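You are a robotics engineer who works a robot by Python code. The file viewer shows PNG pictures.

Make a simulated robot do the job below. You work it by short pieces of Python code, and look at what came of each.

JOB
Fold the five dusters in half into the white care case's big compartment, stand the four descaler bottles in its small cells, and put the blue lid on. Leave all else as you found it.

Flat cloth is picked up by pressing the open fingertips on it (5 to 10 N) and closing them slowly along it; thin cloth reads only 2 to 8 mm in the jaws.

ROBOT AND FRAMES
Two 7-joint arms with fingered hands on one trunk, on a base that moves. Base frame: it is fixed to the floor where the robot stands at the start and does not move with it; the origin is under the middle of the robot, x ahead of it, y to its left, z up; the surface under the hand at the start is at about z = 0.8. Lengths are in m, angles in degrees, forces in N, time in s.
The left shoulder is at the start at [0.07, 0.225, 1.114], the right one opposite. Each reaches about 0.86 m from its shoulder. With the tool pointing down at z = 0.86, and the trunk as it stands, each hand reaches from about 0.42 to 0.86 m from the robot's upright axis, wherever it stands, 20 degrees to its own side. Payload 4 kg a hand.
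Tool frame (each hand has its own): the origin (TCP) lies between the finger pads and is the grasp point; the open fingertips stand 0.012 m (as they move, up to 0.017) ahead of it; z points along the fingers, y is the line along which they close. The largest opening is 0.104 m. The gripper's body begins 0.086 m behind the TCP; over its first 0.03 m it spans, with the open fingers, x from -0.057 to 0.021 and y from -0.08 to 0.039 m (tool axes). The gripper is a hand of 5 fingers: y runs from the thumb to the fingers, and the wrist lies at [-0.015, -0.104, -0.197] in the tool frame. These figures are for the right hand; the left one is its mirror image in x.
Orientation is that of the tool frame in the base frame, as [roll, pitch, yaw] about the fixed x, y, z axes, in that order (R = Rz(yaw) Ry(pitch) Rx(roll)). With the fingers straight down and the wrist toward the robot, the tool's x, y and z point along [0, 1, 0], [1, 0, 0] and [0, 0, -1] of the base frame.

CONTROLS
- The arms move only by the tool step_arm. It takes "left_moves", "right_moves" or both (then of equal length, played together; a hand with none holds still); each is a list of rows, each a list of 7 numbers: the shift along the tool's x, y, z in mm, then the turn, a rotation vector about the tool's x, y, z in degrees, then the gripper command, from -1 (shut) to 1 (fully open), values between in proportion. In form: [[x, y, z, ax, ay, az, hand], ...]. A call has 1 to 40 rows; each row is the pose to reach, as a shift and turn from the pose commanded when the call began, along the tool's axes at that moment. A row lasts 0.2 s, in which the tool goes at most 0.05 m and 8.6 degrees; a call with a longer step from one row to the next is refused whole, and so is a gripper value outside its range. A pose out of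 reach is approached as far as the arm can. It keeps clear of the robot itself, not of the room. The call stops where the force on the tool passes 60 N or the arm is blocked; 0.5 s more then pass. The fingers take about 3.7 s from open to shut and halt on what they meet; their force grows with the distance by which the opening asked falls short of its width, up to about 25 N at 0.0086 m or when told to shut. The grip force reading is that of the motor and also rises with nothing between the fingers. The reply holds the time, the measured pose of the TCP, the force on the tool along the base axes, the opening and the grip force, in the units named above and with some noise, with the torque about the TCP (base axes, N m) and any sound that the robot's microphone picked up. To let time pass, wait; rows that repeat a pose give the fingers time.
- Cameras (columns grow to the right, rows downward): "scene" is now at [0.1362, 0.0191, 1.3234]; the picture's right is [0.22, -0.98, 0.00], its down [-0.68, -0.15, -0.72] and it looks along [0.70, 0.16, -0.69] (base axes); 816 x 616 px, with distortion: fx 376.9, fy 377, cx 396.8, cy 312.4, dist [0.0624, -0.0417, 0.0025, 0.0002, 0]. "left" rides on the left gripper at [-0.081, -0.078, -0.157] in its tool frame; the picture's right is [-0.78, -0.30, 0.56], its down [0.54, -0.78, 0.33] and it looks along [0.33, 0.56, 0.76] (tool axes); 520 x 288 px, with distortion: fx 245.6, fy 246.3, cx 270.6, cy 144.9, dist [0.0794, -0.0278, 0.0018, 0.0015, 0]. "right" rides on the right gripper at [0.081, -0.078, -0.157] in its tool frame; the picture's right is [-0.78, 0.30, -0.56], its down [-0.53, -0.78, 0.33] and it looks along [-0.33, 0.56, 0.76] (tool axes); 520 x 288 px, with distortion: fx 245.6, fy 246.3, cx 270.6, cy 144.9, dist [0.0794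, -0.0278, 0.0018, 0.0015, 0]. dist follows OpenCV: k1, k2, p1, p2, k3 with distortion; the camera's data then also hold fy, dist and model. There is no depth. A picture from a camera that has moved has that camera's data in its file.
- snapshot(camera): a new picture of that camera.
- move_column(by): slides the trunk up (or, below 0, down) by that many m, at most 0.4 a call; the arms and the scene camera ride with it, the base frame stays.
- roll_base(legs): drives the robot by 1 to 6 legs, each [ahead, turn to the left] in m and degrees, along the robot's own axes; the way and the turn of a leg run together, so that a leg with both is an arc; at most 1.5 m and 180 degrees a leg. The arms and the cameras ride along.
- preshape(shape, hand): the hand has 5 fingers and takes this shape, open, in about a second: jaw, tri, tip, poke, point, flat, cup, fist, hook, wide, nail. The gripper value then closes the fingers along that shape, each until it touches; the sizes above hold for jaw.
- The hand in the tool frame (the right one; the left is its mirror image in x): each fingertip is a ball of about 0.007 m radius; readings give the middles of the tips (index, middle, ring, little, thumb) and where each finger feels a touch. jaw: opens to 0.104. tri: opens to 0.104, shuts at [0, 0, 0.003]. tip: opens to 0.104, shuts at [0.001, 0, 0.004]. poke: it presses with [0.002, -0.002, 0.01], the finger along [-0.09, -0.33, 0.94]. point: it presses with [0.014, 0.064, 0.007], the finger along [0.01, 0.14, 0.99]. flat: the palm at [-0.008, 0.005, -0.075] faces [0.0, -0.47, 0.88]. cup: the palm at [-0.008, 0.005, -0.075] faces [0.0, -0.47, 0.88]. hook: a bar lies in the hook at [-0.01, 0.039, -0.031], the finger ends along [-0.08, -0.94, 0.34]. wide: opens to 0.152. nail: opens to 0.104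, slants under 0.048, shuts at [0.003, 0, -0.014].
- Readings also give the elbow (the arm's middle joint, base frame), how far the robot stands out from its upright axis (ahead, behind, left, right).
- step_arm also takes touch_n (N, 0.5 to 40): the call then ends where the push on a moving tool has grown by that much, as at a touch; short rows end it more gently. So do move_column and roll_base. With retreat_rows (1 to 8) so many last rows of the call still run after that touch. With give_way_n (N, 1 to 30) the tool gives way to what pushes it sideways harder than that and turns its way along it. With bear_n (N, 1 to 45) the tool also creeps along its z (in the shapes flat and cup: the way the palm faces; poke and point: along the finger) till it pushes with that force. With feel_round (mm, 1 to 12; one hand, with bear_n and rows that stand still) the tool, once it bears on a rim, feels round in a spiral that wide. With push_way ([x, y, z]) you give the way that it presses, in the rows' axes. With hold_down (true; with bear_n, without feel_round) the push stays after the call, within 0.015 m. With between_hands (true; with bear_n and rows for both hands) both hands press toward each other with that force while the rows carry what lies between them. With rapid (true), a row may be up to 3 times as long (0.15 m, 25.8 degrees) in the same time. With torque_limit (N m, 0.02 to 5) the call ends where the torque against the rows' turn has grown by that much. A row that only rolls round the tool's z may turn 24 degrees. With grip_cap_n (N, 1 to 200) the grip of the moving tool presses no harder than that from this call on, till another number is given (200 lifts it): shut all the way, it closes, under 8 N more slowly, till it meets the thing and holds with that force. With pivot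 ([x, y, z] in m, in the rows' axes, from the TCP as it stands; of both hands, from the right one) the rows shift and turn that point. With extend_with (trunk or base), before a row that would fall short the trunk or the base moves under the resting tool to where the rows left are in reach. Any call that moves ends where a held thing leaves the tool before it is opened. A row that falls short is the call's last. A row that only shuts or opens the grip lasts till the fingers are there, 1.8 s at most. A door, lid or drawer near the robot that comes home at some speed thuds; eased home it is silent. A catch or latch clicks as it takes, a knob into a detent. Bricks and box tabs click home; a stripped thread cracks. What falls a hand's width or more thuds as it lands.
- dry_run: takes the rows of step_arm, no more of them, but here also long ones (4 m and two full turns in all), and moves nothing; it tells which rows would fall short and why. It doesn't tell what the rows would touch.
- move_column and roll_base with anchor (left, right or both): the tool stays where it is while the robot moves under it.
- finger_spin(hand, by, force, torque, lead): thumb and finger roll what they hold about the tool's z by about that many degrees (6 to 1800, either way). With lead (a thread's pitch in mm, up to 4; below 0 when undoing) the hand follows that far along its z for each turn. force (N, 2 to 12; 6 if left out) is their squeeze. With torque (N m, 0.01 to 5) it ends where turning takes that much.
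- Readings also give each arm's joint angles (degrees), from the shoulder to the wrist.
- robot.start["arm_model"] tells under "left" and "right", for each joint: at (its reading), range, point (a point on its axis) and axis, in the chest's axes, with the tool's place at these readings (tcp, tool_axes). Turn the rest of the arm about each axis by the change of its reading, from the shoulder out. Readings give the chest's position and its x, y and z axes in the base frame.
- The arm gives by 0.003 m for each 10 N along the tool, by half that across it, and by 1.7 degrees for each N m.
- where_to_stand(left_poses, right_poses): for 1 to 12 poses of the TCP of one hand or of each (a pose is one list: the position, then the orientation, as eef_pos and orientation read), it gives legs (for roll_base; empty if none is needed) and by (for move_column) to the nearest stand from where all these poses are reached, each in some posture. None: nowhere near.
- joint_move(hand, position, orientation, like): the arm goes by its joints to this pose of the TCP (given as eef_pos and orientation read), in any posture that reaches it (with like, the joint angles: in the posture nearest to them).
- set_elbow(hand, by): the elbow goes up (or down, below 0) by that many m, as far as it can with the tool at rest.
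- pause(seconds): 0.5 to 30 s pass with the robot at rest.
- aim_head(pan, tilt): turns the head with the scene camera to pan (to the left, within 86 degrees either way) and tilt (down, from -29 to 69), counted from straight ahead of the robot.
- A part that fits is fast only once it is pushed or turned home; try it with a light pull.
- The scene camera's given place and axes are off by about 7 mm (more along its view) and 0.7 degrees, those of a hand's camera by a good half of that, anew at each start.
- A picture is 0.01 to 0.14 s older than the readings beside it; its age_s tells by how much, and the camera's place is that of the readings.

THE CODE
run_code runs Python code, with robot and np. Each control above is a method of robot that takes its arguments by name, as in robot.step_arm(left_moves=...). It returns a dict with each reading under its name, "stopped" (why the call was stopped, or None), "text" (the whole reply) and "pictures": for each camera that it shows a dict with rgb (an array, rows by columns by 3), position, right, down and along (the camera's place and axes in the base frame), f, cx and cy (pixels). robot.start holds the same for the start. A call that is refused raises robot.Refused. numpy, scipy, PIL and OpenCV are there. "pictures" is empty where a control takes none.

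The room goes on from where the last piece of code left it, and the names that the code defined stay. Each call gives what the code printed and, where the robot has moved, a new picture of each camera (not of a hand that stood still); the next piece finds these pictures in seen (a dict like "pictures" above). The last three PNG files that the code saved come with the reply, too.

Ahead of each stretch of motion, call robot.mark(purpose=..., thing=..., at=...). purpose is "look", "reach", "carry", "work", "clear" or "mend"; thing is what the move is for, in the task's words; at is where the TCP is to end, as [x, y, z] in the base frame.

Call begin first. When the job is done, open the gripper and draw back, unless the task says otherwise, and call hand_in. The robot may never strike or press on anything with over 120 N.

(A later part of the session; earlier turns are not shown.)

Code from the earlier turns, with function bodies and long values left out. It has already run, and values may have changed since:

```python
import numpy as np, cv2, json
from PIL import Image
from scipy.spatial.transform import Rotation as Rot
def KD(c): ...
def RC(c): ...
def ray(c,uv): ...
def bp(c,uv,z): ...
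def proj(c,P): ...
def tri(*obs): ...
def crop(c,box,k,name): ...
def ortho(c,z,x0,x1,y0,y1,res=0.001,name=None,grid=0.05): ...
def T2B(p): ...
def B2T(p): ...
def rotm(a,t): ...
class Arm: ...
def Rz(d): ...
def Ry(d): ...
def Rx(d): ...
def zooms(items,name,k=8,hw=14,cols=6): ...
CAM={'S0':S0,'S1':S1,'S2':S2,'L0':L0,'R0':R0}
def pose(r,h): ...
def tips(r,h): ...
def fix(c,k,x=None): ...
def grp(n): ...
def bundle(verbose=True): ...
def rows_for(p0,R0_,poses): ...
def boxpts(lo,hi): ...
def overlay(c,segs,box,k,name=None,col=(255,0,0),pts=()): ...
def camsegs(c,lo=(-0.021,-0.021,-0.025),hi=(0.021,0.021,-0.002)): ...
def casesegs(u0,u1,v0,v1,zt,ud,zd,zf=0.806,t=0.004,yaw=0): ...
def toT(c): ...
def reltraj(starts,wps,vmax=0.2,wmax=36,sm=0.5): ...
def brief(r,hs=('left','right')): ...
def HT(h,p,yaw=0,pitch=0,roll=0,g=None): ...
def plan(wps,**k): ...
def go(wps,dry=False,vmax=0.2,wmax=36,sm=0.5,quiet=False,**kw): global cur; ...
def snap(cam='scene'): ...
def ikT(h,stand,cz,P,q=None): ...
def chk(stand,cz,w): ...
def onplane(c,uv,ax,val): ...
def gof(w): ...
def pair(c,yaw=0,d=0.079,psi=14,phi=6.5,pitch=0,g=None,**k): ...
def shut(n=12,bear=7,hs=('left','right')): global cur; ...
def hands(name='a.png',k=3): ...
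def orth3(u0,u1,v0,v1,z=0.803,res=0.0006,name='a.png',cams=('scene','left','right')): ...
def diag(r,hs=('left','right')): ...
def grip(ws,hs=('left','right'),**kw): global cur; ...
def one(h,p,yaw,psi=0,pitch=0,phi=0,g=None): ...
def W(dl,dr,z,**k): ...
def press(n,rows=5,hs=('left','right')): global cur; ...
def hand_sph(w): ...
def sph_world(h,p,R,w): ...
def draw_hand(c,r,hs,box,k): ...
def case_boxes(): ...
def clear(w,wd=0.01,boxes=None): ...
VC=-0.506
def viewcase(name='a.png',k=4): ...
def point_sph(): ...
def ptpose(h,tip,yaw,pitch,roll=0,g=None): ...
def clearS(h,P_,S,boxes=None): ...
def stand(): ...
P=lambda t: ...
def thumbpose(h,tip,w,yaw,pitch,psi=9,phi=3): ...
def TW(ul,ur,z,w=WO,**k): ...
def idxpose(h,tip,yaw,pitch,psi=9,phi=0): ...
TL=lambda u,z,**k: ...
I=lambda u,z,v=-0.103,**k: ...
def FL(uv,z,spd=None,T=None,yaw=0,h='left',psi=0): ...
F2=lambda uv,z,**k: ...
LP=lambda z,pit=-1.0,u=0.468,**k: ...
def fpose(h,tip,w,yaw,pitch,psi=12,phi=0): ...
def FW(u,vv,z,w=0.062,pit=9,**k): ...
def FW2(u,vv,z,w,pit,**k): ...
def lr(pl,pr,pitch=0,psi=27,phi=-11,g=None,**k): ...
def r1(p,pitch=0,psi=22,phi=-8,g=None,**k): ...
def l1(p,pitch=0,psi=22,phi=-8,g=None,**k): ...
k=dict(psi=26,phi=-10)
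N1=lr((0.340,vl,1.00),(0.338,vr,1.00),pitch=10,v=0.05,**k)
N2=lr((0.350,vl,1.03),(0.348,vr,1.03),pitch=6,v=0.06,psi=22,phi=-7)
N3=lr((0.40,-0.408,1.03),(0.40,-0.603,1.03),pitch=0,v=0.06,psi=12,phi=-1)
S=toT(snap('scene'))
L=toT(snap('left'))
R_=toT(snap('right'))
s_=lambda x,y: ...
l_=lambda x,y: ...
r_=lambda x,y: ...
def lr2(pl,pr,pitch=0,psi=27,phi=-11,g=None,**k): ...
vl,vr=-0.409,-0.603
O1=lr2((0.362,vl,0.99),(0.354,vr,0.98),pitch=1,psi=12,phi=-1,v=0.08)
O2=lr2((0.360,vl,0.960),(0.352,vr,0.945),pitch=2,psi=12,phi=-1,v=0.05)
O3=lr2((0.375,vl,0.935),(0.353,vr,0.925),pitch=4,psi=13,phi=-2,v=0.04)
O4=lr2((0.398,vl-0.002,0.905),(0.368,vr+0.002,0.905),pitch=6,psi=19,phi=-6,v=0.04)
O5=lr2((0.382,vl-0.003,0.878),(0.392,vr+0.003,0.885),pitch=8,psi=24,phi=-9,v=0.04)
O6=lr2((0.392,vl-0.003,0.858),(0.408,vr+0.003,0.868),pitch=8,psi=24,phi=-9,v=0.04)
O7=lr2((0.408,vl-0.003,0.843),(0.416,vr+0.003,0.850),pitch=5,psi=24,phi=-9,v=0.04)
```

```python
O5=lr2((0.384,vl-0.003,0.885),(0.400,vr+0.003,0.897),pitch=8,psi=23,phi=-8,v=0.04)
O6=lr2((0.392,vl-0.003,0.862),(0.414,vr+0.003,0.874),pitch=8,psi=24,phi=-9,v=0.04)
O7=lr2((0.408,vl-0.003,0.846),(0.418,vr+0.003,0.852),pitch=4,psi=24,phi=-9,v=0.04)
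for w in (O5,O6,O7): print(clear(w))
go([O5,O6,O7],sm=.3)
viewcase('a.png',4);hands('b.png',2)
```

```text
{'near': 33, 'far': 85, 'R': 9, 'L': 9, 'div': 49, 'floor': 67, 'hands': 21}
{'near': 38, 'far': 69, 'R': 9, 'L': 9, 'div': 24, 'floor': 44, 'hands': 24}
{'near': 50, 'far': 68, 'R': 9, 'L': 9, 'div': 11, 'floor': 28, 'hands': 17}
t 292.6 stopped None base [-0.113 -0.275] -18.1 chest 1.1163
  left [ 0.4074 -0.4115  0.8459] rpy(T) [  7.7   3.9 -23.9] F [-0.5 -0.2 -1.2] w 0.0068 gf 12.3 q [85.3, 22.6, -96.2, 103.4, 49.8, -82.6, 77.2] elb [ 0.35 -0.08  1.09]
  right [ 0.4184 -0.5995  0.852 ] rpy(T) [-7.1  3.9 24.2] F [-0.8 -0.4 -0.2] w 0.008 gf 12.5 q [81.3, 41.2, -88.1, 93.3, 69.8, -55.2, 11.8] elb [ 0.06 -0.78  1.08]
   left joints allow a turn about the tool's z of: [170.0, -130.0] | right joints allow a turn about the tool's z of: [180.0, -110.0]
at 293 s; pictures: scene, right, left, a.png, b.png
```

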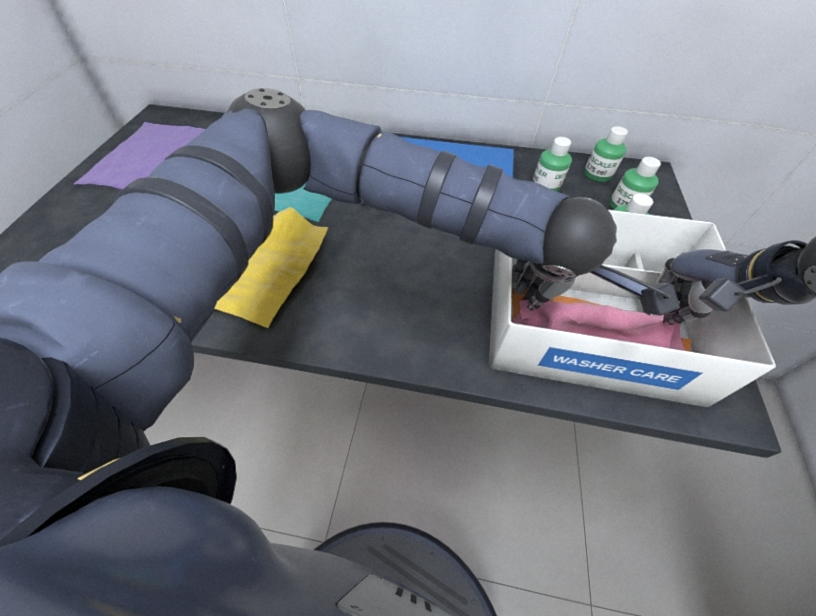

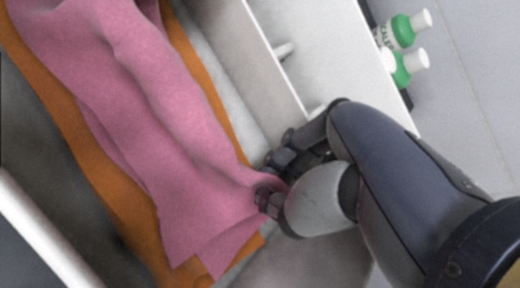

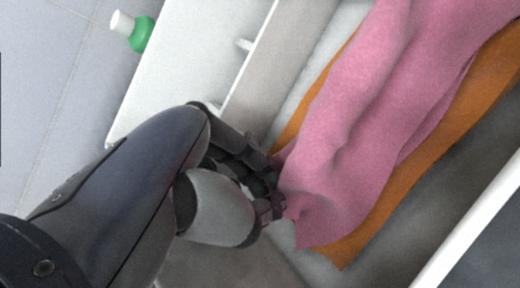

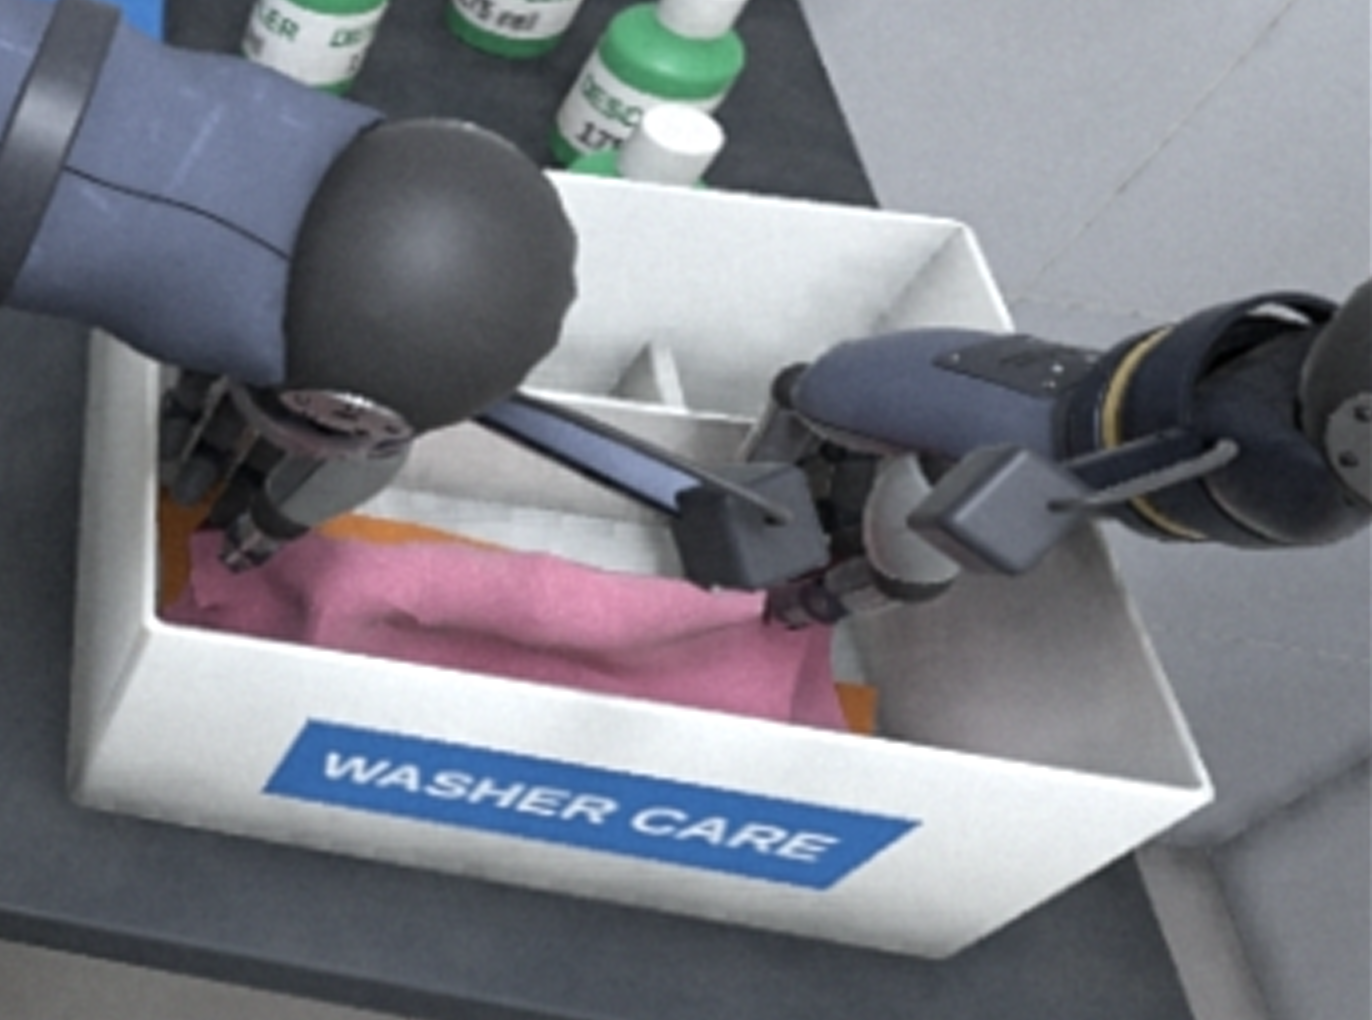

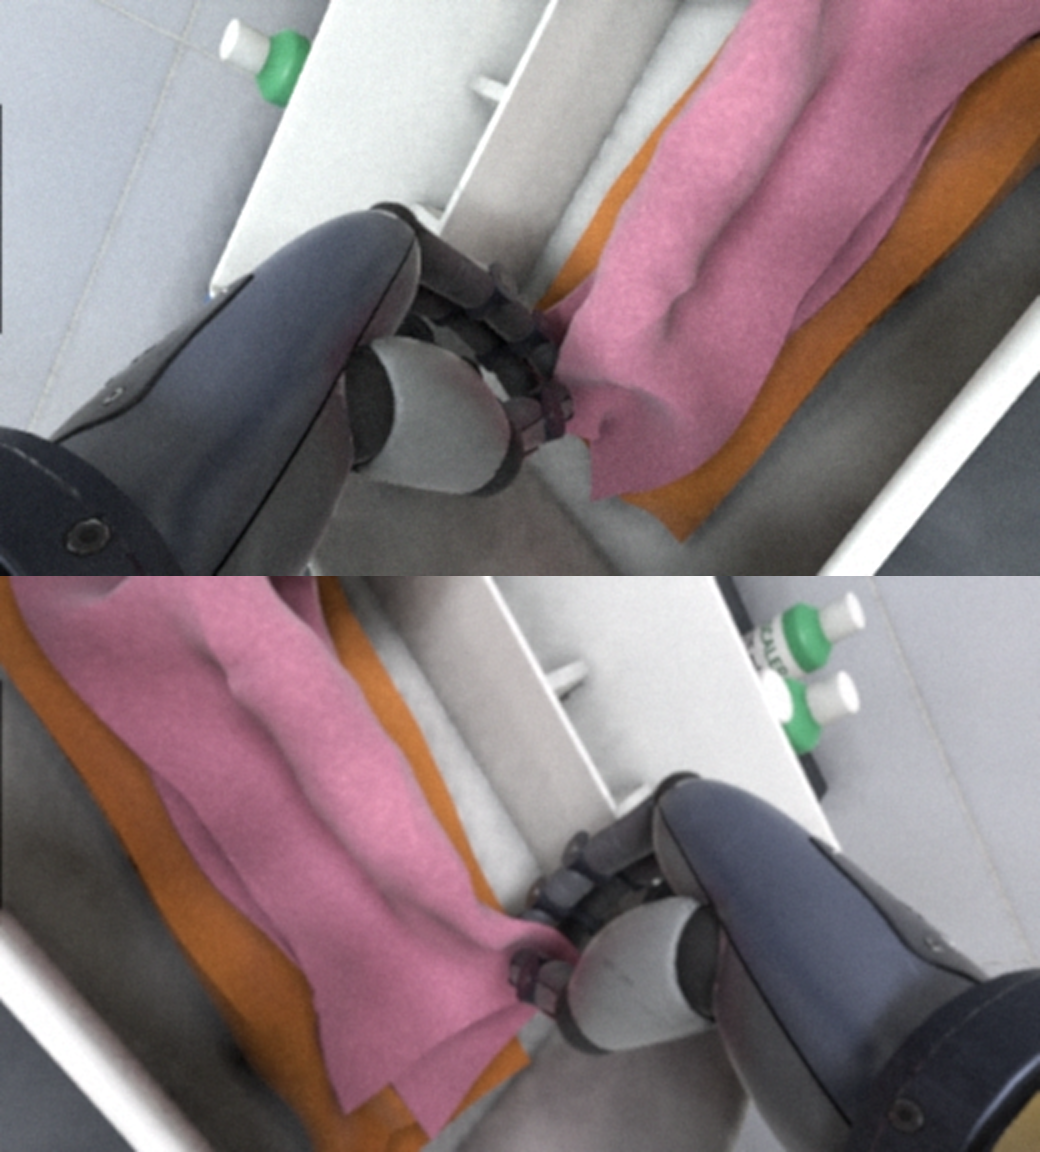

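```python
for pitch in (0,-6,-12):
    for ul,ur in((0.425,0.43),(0.432,0.44),(0.44,0.448)):
        w=lr2((ul,vl-0.003,0.842),(ur,vr+0.003,0.848),pitch=pitch,psi=23,phi=-9)
        print(pitch,ul,ur,clear(w),clear(w,0.026)['div'])
```

```text
0 0.425 0.43 {'near': 46, 'far': 59, 'R': 9, 'L': 9, 'div': 3, 'floor': 25, 'hands': 11} -1
0 0.432 0.44 {'near': 50, 'far': 49, 'R': 9, 'L': 9, 'div': -5, 'floor': 25, 'hands': 12} -10
0 0.44 0.448 {'near': 55, 'far': 41, 'R': 9, 'L': 9, 'div': -10, 'floor': 25, 'hands': 12} -10
-6 0.425 0.43 {'near': 31, 'far': 64, 'R': 9, 'L': 9, 'div': 7, 'floor': 25, 'hands': 11} 2
-6 0.432 0.44 {'near': 35, 'far': 54, 'R': 9, 'L': 9, 'div': -3, 'floor': 25, 'hands': 12} -7
-6 0.44 0.448 {'near': 40, 'far': 46, 'R': 9, 'L': 9, 'div': -8, 'floor': 25, 'hands': 12} -10
-12 0.425 0.43 {'near': 17, 'far': 70, 'R': 9, 'L': 9, 'div': 10, 'floor': 24, 'hands': 11} 6
-12 0.432 0.44 {'near': 20, 'far': 60, 'R': 9, 'L': 9, 'div': 1, 'floor': 24, 'hands': 12} -2
-12 0.44 0.448 {'near': 25, 'far': 52, 'R': 9, 'L': 9, 'div': -5, 'floor': 24, 'hands': 12} -9
at 293 s; pictures: none, as the robot has not moved
```

```python
O8=lr2((0.424,vl-0.003,0.842),(0.428,vr+0.003,0.848),pitch=-6,psi=24,phi=-9,v=0.04)
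g=gof(0.026)
X0=lr2((0.420,vl-0.003,0.844),(0.422,vr+0.003,0.850),pitch=-6,psi=24,phi=-9,g=g,T=1.0)
X1=lr2((0.428,vl-0.003,0.895),(0.432,vr+0.003,0.895),pitch=-6,psi=24,phi=-9,g=gof(0.03),v=0.06)
X2=lr2((0.43,vl,1.0),(0.43,vr,1.0),pitch=-2,psi=20,phi=-5,g=gof(0.03),v=0.15)
print(clear(O8),clear(X0,0.026),clear(X1,0.03),clear(X2,0.03))
go([O8],sm=.2,quiet=True)
robot.mark(purpose='clear',thing='pink duster',at=list(map(float,T2B((0.43,VC,1.0)))))
go([X0,X1,X2],sm=.3)
orth3(0.30,0.50,-0.67,-0.35,z=0.825,res=0.0005,name='c.png',cams=('left','right'))
viewcase('a.png',4);hands('b.png',2)
```

```text
{'near': 31, 'far': 66, 'R': 9, 'L': 9, 'div': 9, 'floor': 25, 'hands': 15} {'near': 31, 'far': 69, 'R': 13, 'L': 13, 'div': 10, 'floor': 26, 'hands': 15} {'near': 61, 'far': 64, 'R': 13, 'L': 13, 'div': 29, 'floor': 77, 'hands': 15} {'near': 116, 'far': 117, 'R': 80, 'L': 80, 'div': 124, 'floor': 183, 'hands': 23}
t 297.8 stopped None base [-0.113 -0.275] -18.1 chest 1.1158
  left [ 0.4297 -0.4091  1.0004] rpy(T) [  5.3  -1.9 -19.7] F [-0.6  0.  -2.3] w 0.0292 gf 0.0 q [98.9, 24.5, -86.5, 103.9, 60.5, -90.8, 74.7] elb [ 0.35 -0.07  1.16]
  right [ 0.4301 -0.6022  1.0003] rpy(T) [-5.8 -2.1 20. ] F [-0.5  0.2 -1.8] w 0.0312 gf 0.0 q [93.5, 42.4, -81.2, 94.1, 78.5, -64.2, 14.3] elb [ 0.06 -0.79  1.14]
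   left joints allow a turn about the tool's z of: [160.0, -130.0] | right joints allow a turn about the tool's z of: [170.0, -100.0]
at 298 s; pictures: scene, right, left, c.png, a.png, b.png
```

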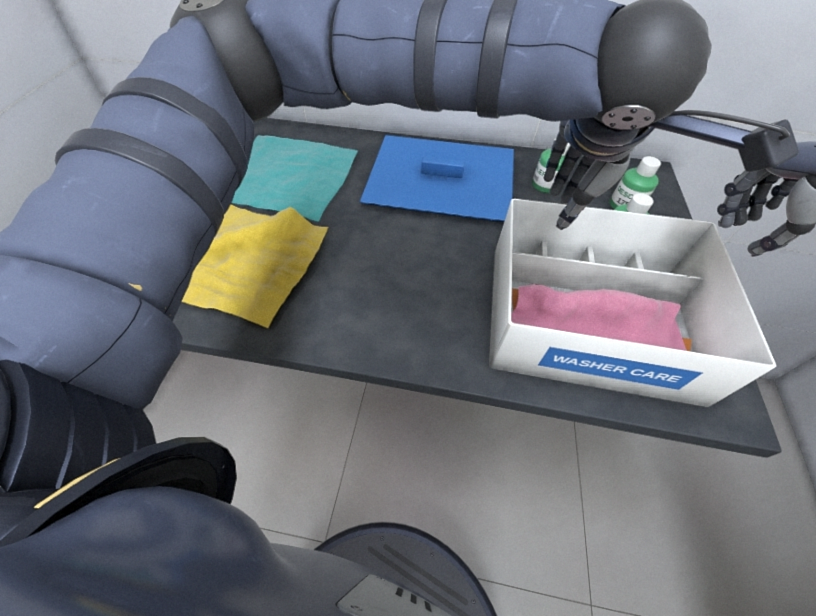

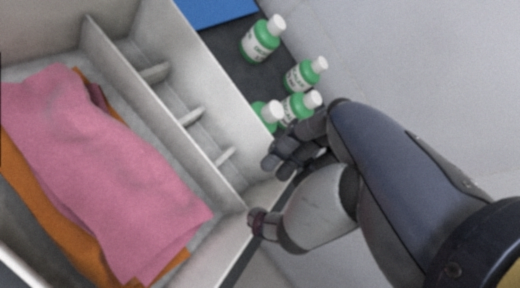

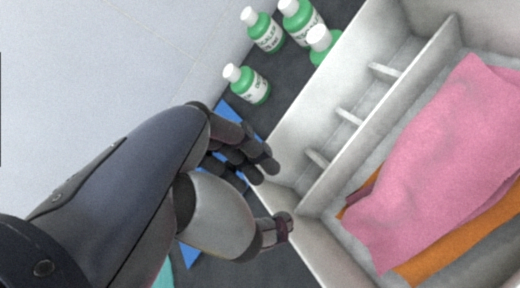

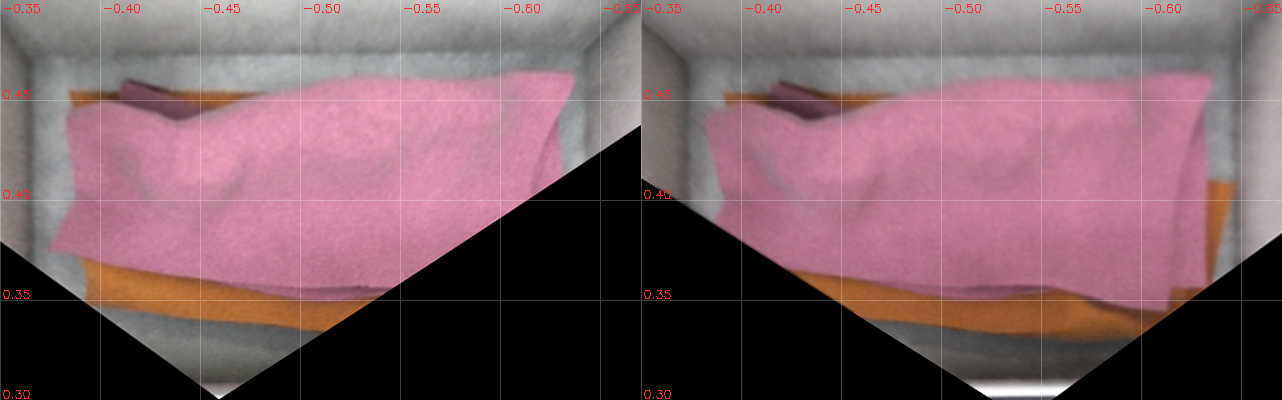

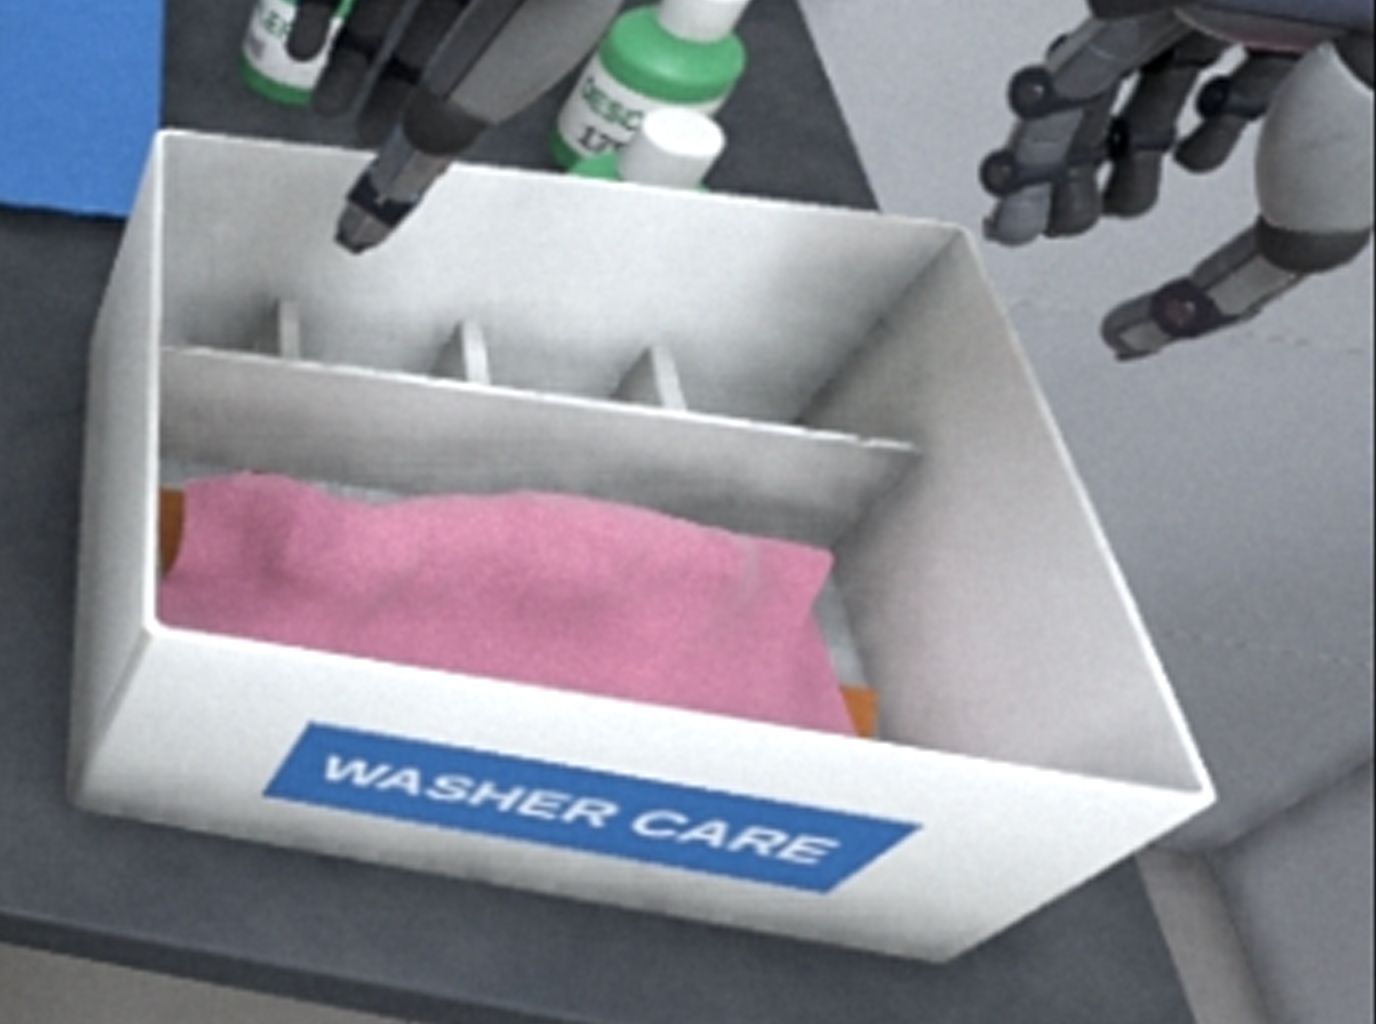

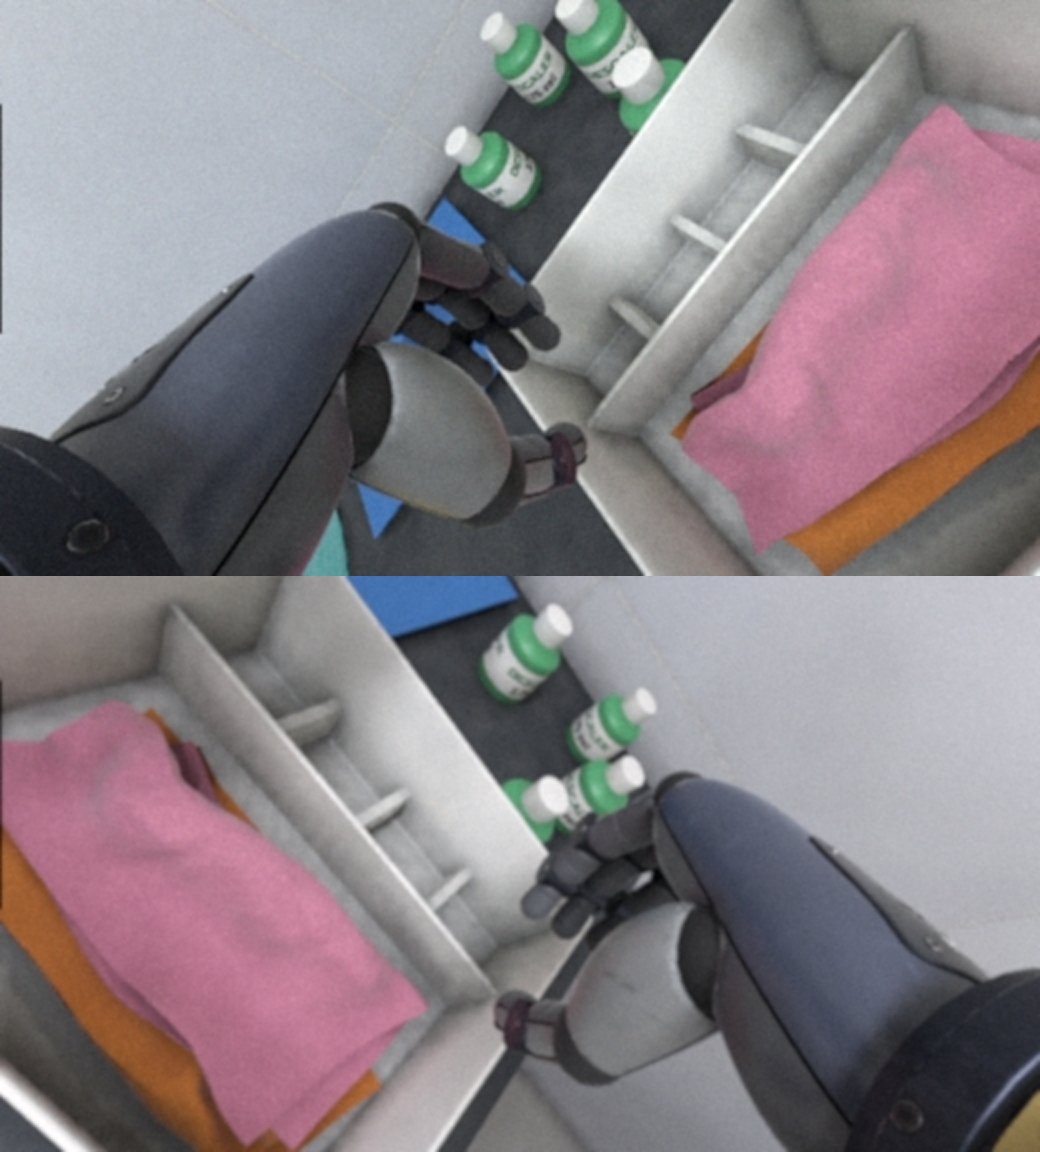

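```python
S=toT(snap('scene'));L=toT(snap('left'));R_=toT(snap('right'))
print('pink fold R',tri((L,(945/2,105/2)),(R_,(428/2,(1010-576)/2))),'top L corner',tri((L,(760/2,552/2)),(R_,(0,(742-576)/2))),'foldL',tri((L,(683/2,445/2)),(R_,(110/2,(700-576)/2))))
c21=toT(fix(CAM['S20'],'S'))
ortho(S,0.803,0.27,0.86,-0.08,0.56,0.0007,'a.png')
for st in [(-0.113,-0.275,20),(-0.113,-0.275,35),(-0.113,-0.275,50)]:
    for yaw in (-6.5,83.5):
        w=pair((0.435+0.018*np.cos(np.radians(yaw)),0.096+0.018*np.sin(np.radians(yaw)),0.811),yaw=yaw,d=0.094,psi=9.5,phi=2,pitch=-1)
        print(yaw,end=' ');chk(st,1.115,w)
print(robot.start['arm_model']['right'])
```

```text
pink fold R (array([ 0.46  , -0.6363,  0.8267]), [0.0005, 0.0005]) top L corner (array([ 0.3897, -0.3644,  0.7808]), [0.008, 0.008]) foldL (array([ 0.4333, -0.391 ,  0.8455]), [0.0016, 0.0016])
-6.5 (-0.113, -0.275, 20) 1.115  l e0.000 a0.0 q[ 61  33 -51  60  73 -60 -22] elb[0.06 0.21 0.99] r e0.000 a0.0 q[ 72   0 -85  71  34 -86  90] elb[ 0.32 -0.34  1.02]
83.5 (-0.113, -0.275, 20) 1.115  l e0.000 a0.0 q[  84   37 -102  101   49  -95  123] elb[0.07 0.23 1.08] r e0.047 a5.9 q[ 79 -15 -85  12 112 -52 -57] elb[ 0.28 -0.26  1.06]
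-6.5 (-0.113, -0.275, 35) 1.115  l e0.000 a0.0 q[ 73   4 -57  28  78 -58 -39] elb[0.07 0.14 1.03] r e0.000 a0.0 q[ 74  22 -87  89  37 -91 100] elb[ 0.38 -0.33  1.03]
83.5 (-0.113, -0.275, 35) 1.115  l e0.000 a0.0 q[  83   16 -100   86   48  -91  115] elb[0.04 0.19 1.07] r e0.004 a0.6 q[ 77  -3 -48   8  80 -61 -59] elb[ 0.32 -0.21  1.06]
-6.5 (-0.113, -0.275, 50) 1.115  l e0.036 a4.4 q[ 79 -16 -86  14 109 -49 -47] elb[0.04 0.09 1.06] r e0.000 a0.0 q[ 74  44 -89 104  40 -94 109] elb[ 0.42 -0.32  1.05]
83.5 (-0.113, -0.275, 50) 1.115  l e0.000 a0.0 q[ 77  -6 -93  67  41 -89 101] elb[0.   0.13 1.04] r e0.000 a0.0 q[ 61  30 -45  53  76 -65 -36] elb[ 0.39 -0.27  0.99]
{'at': [56.41, 44.17, -36.9, 112.02, 47.01, -97.7, 41.69], 'range': [[-66.0, 170.0], [-23.0, 147.0], [-147.0, 147.0], [2.0, 144.0], [-164.0, 164.0], [-115.0, 115.0], [-172.0, 172.0]], 'point': [[0.0698, -0.155, 0.0001], [0.0698, -0.225, 0.0001], [0.129, -0.294, -0.0392], [0.2828, -0.4464, -0.1222], [0.3503, -0.3906, -0.0715], [0.4577, -0.2513, 0.0448], [0.4908, -0.2513, 0.0009]], 'axis': [[0.0, -1.0, 0.0], [-0.5531, 0.0, -0.8331], [0.5975, -0.6968, -0.3967], [-0.1322, -0.5736, 0.8084], [0.5092, 0.6605, 0.5519], [0.532, -0.7456, 0.4014], [0.6023, -0.0001, -0.7983]], 'slides': [False, False, False, False, False, False, False], 'tcp': [0.5622, -0.2364, -0.1524], 'tool_axes': [[-0.0013, 1.0, -0.0011], [1.0, 0.0013, 0.0006], [0.0006, -0.0011, -1.0]]}
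at 298 s; pictures: a.png
```

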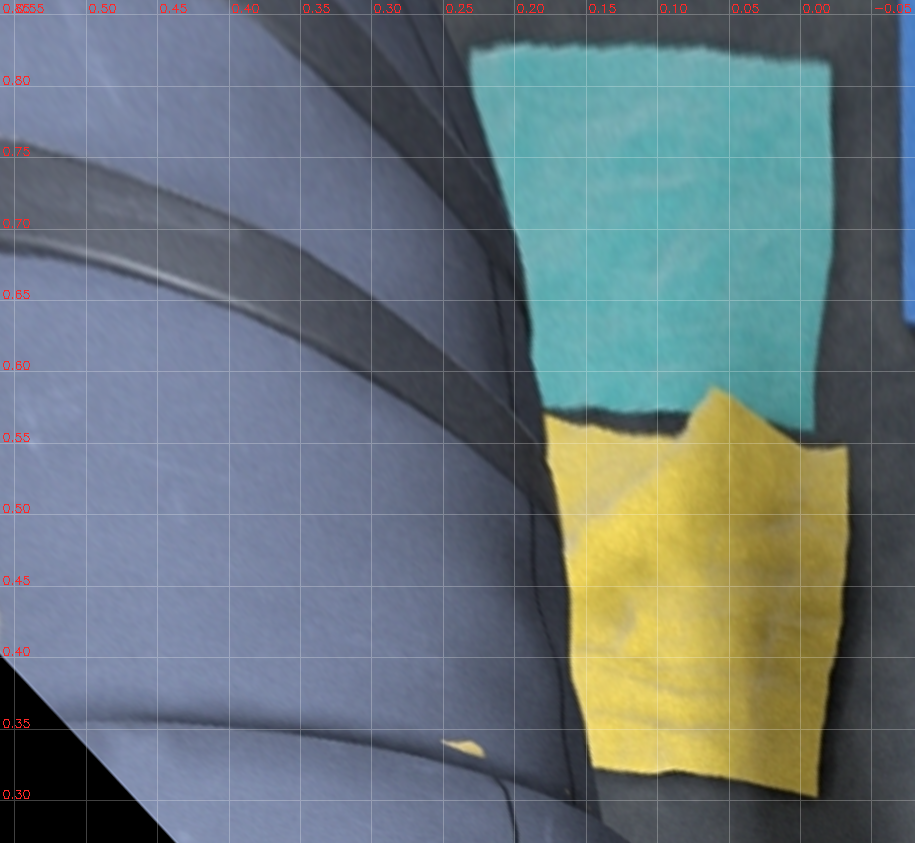

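```python
yaw=-6.5
for hd in (-18,-8,0,8,15):
    w=pair((0.453,0.094,0.811),yaw=yaw,d=0.093,psi=9.5,phi=2,pitch=-1);chk((-0.113,-0.275,hd),1.115,w)
for d,psi,phi in((0.094,9.5,2),(0.092,9.5,2),(0.091,9.5,2.5),(0.09,9.5,2.5),(0.09,8,3)):
    print(d,psi,phi,clear(pair((0.453,0.094,0.811),yaw=yaw,d=d,psi=psi,phi=phi,pitch=-1),0.104)['hands'])
w=pair((0.453,0.094,0.811),yaw=yaw,d=0.093,psi=9.5,phi=2,pitch=-1)
f=lambda P:list(map(float,P[0]))+list(map(float,Rot.from_matrix(P[1]).as_euler('xyz',degrees=True)))
print(robot.where_to_stand(left_poses=[f(w['left'])],right_poses=[f(w['right'])])['text'])
```

```text
(-0.113, -0.275, -18) 1.115  l e0.000 a0.0 q[ 57 102 -85  90 115 -27 -24] elb[0.09 0.24 1.14] r e0.222 a11.7 q[  78  -19 -106   62   47  -67   88] elb[ 0.21 -0.48  1.05]
(-0.113, -0.275, -8) 1.115  l e0.000 a0.0 q[ 28  85 -43  86  97 -38 -14] elb[0.07 0.26 1.08] r e0.145 a8.1 q[  80  -19 -105   58   50  -68   89] elb[ 0.24 -0.42  1.06]
(-0.113, -0.275, 0) 1.115  l e0.000 a0.0 q[ 39  68 -40  81  82 -52 -13] elb[0.06 0.25 1.02] r e0.083 a6.5 q[  79  -19 -100   53   47  -72   87] elb[ 0.26 -0.37  1.05]
(-0.113, -0.275, 8) 1.115  l e0.000 a0.0 q[ 50  53 -44  75  76 -58 -15] elb[0.06 0.23 0.99] r e0.000 a0.0 q[ 74 -18 -88  54  36 -78  83] elb[ 0.26 -0.33  1.03]
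(-0.113, -0.275, 15) 1.115  l e0.000 a0.0 q[ 57  42 -49  67  74 -59 -18] elb[0.06 0.22 0.99] r e0.000 a0.0 q[ 73  -7 -86  64  35 -83  87] elb[ 0.3  -0.33  1.02]
0.094 9.5 2 16
0.092 9.5 2 12
0.091 9.5 2.5 13
0.09 9.5 2.5 11
0.09 8 3 9
legs: [[0.0, -90.0], [-0.225, 0.0], [0.0, 90.0]]
by: 0.0
at 298 s; pictures: scene
```

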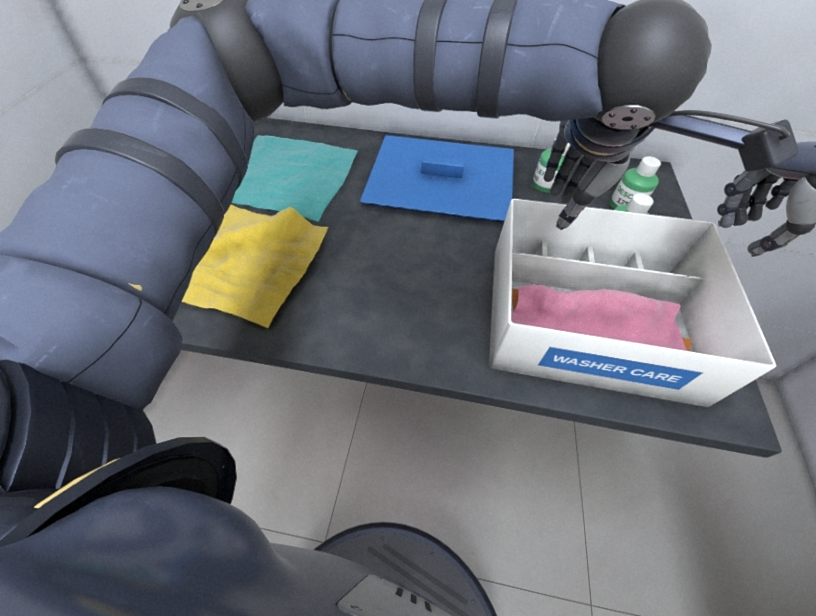

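```python
robot.mark(purpose='reach',thing='yellow duster',at=list(map(float,T2B((0.453,0.094,0.811)))))
cur=robot.roll_base(legs=[[0,38]]);brief(cur)
PK=dict(d=0.092,psi=9.5,phi=2)
Y0=pair((0.45,0.094,0.90),yaw=-6.5,pitch=-1,g=1.0,**PK)
tr=go([Y0],dry=True,sm=.6)
print([clear({h:tr[h][i] for h in tr},0.1)['hands'] for i in range(len(tr['left']))])
```

```text
t 300.4 stopped None base [-0.113 -0.275] 20.2 chest 1.1159
  left [ 0.3941 -0.0421  1.0001] rpy(T) [ 5.4 -1.9 18.6] F [ 0.3 -1.1 -0.8] w 0.0292 gf 0.1 q [98.8, 24.6, -86.5, 104.0, 60.4, -90.9, 74.7] elb [0.12 0.18 1.16]
  right [ 0.5144 -0.1937  1.    ] rpy(T) [-5.8 -2.1 58.4] F [-0.6  0.6 -0.8] w 0.0312 gf 0.1 q [93.4, 42.5, -81.2, 94.3, 78.4, -64.2, 14.3] elb [ 0.34 -0.57  1.13]
11 rows; every row is in reach
left fingertips at the last pose, as now bent (base frame): [[0.391, 0.327, 0.897], [0.391, 0.344, 0.896], [0.39, 0.361, 0.9], [0.39, 0.376, 0.911], [0.348, 0.33, 0.897]]
right fingertips at the last pose, as now bent (base frame): [[0.429, 0.166, 0.897], [0.437, 0.151, 0.897], [0.443, 0.135, 0.9], [0.451, 0.122, 0.911], [0.391, 0.144, 0.897]]
[21, 17, 12, 6, 3, 2, 3, 5, 8, 11, 12]
at 300 s; pictures: scene, right, left
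```

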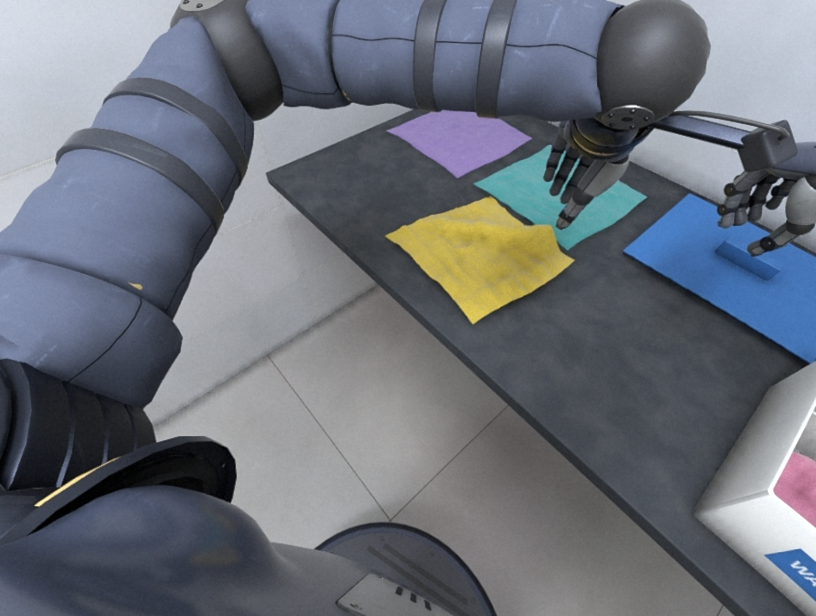

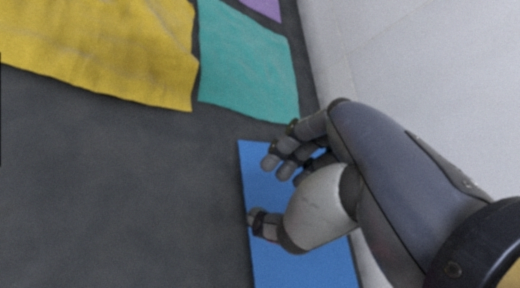

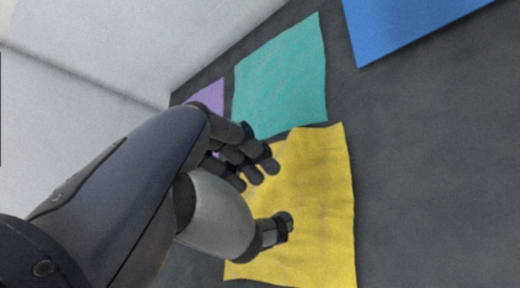

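```python
CAM['S22'],CAM['L22'],CAM['R22']=[seen[k] for k in('scene','left','right')]
orth3(0.27,0.62,-0.07,0.28,z=0.803,res=0.0006,name='a.png')
S=toT(snap('scene'));L=toT(snap('left'));R_=toT(snap('right'))
Image.fromarray(overlay(S,[],(375,185,590,335),7)).save('b.png')
```

```text
at 300 s; pictures: a.png, b.png
```

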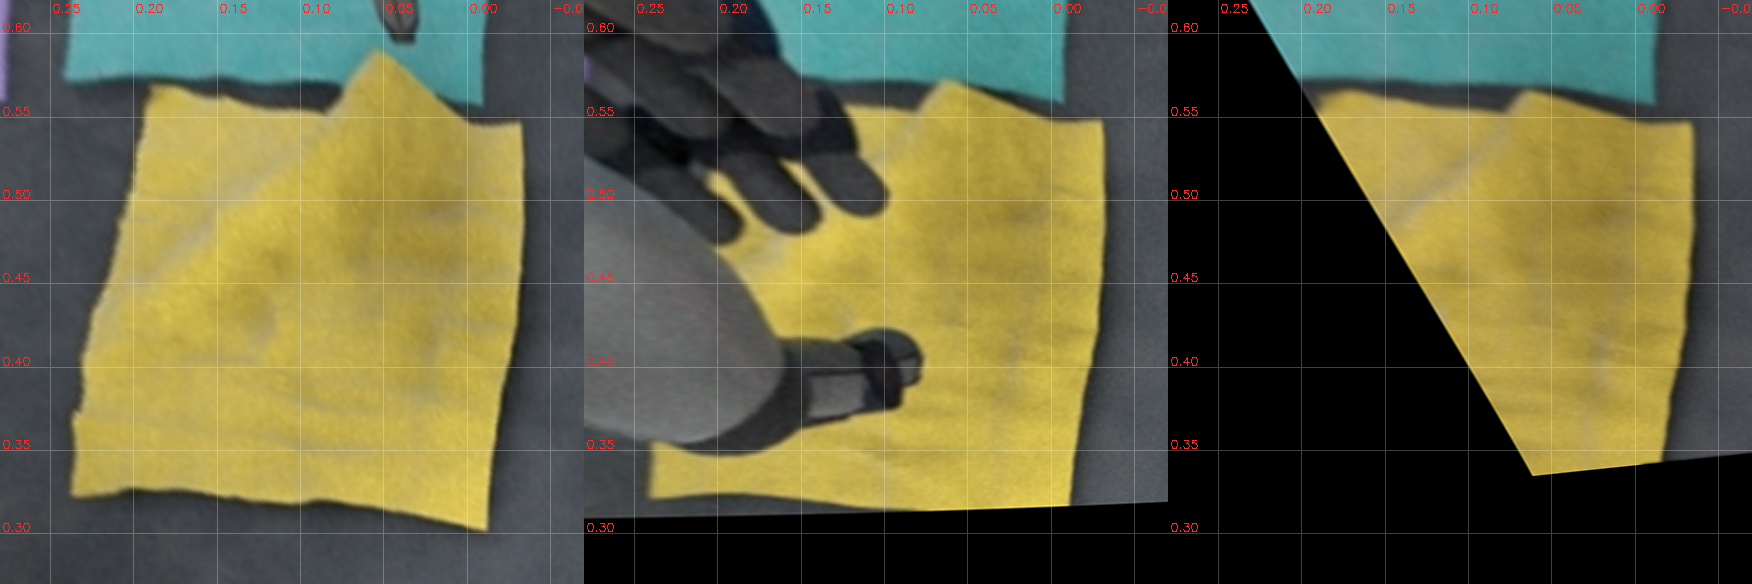

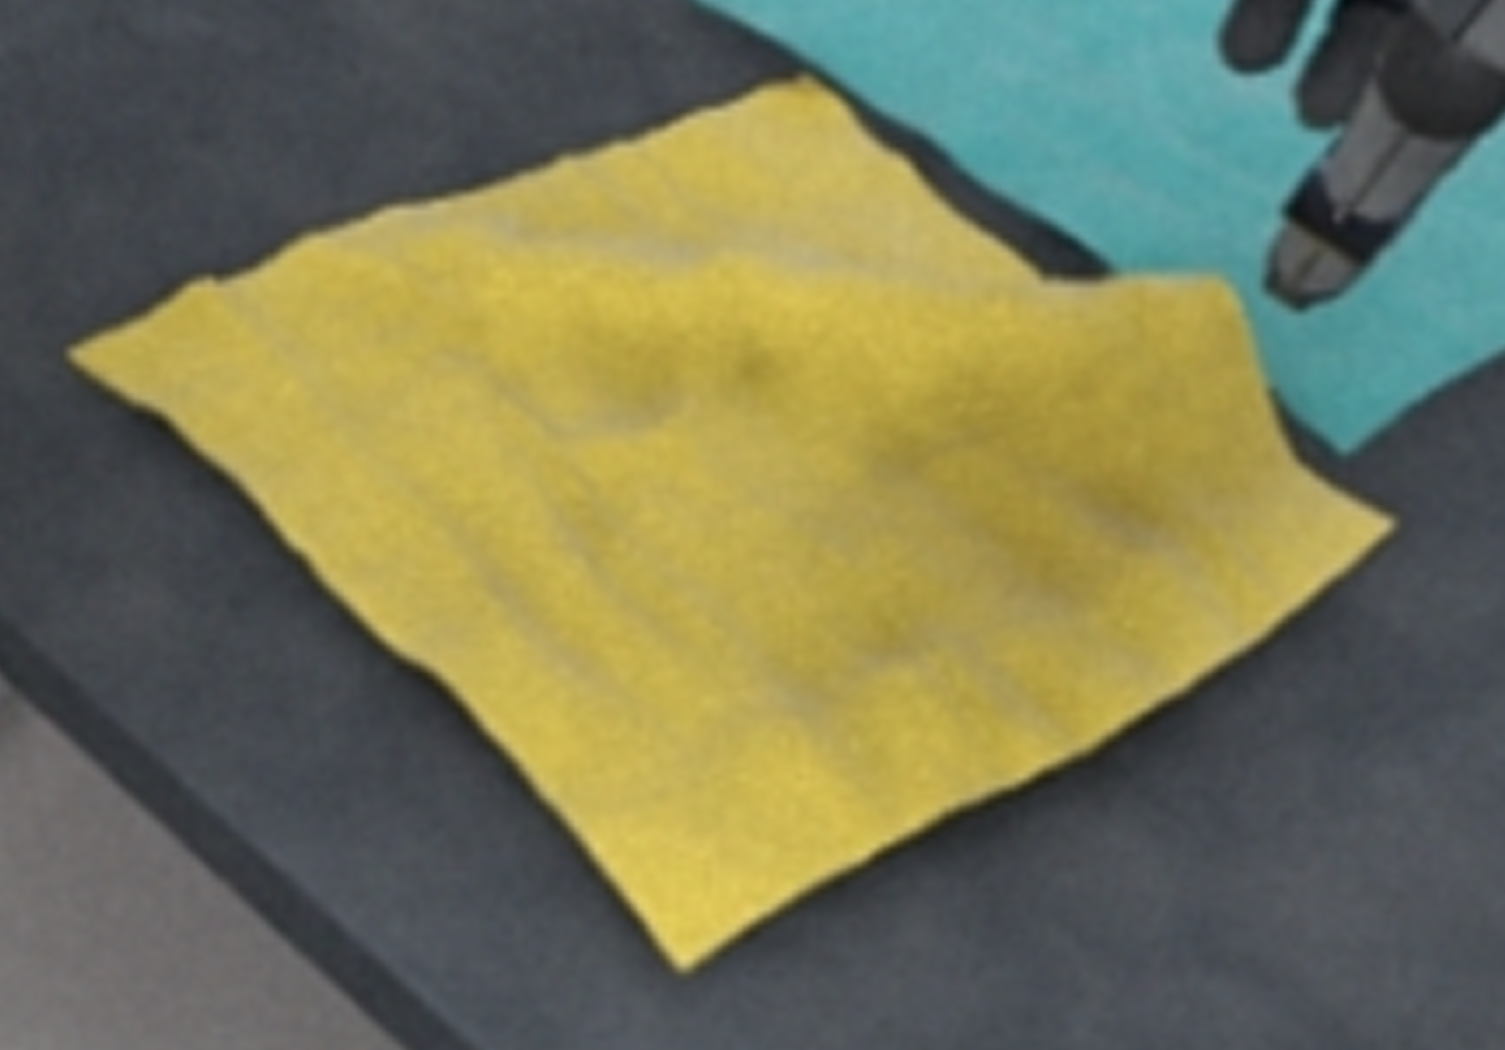

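```python
def pk(pl,pr,z,yaw,psi=10,phi=2.3,pitch=-1,g=None,**k):
    return dict(left=one('left',(*pl,z),yaw,psi=psi,phi=phi,pitch=pitch,g=g),right=one('right',(*pr,z),yaw,psi=psi,phi=phi,pitch=pitch,g=g),**k)
PLy,PRy=(0.461,0.184),(0.4456,0.002)
Ym=pair((0.455,-0.005,0.965),yaw=14,d=0.102,psi=15,phi=0,pitch=-1,g=0.6)
Y0=pk((0.459,0.187),(0.443,-0.001),0.885,-7,g=1.0)
Y1=pk(PLy,PRy,0.822,-7,g=1.0,v=0.08)
tr=go([Ym,Y0,Y1],dry=True,sm=.6)
print([clear({h:tr[h][i] for h in tr},0.1)['hands'] for i in range(len(tr['left']))])
go([Ym,Y0,Y1],sm=.6,grip_cap_n=200)
diag(cur)
orth3(0.27,0.62,-0.07,0.28,z=0.803,res=0.0006,name='a.png');hands('b.png',2)
```

```text
15 rows; every row is in reach
left fingertips at the last pose, as now bent (base frame): [[0.392, 0.325, 0.819], [0.392, 0.342, 0.818], [0.391, 0.359, 0.822], [0.392, 0.375, 0.833], [0.349, 0.329, 0.819]]
right fingertips at the last pose, as now bent (base frame): [[0.435, 0.168, 0.819], [0.443, 0.153, 0.819], [0.449, 0.137, 0.821], [0.457, 0.123, 0.833], [0.397, 0.145, 0.819]]
[23, 23, 25, 29, 33, 34, 31, 26, 22, 20, 19, 17, 16, 15, 15]
t 303.7 stopped None base [-0.113 -0.275] 20.2 chest 1.1159
  left [0.4608 0.1843 0.8222] rpy(T) [ -2.2  -0.9 -16.8] F [ 0.6 -0.9 -0.8] w 0.098 gf 0.1 q [74.7, 38.1, -79.3, 60.7, 93.5, -49.4, -20.3] elb [0.06 0.23 1.05]
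  right [0.4458 0.0016 0.8218] rpy(T) [ 2.  -1.2  3.2] F [-0.4 -0.8  0.6] w 0.0972 gf 0.1 q [80.3, 0.3, -94.5, 70.8, 43.7, -81.6, 94.5] elb [ 0.33 -0.33  1.06]
   left joints allow a turn about the tool's z of: [30.0, -130.0] | right joints allow a turn about the tool's z of: [40.0, -130.0]
   left z 0.8222 w 0.098 gf 0.1 Ftool [-0.6  0.9  0.8] Mtool [-0.09 -0.24 -0.06] tip z [0.8192 0.819  0.822  0.8405 0.8199] y [ 0.0537  0.0594  0.0603  0.0571 -0.0591] None
   right z 0.8218 w 0.0972 gf 0.1 Ftool [-0.8 -0.4 -0.6] Mtool [-0.09  0.26 -0.3 ] tip z [0.8206 0.8194 0.8219 0.8401 0.8199] y [ 0.0576  0.0589  0.0596  0.0574 -0.0591] None
at 306 s; pictures: scene, right, left, a.png, b.png
```

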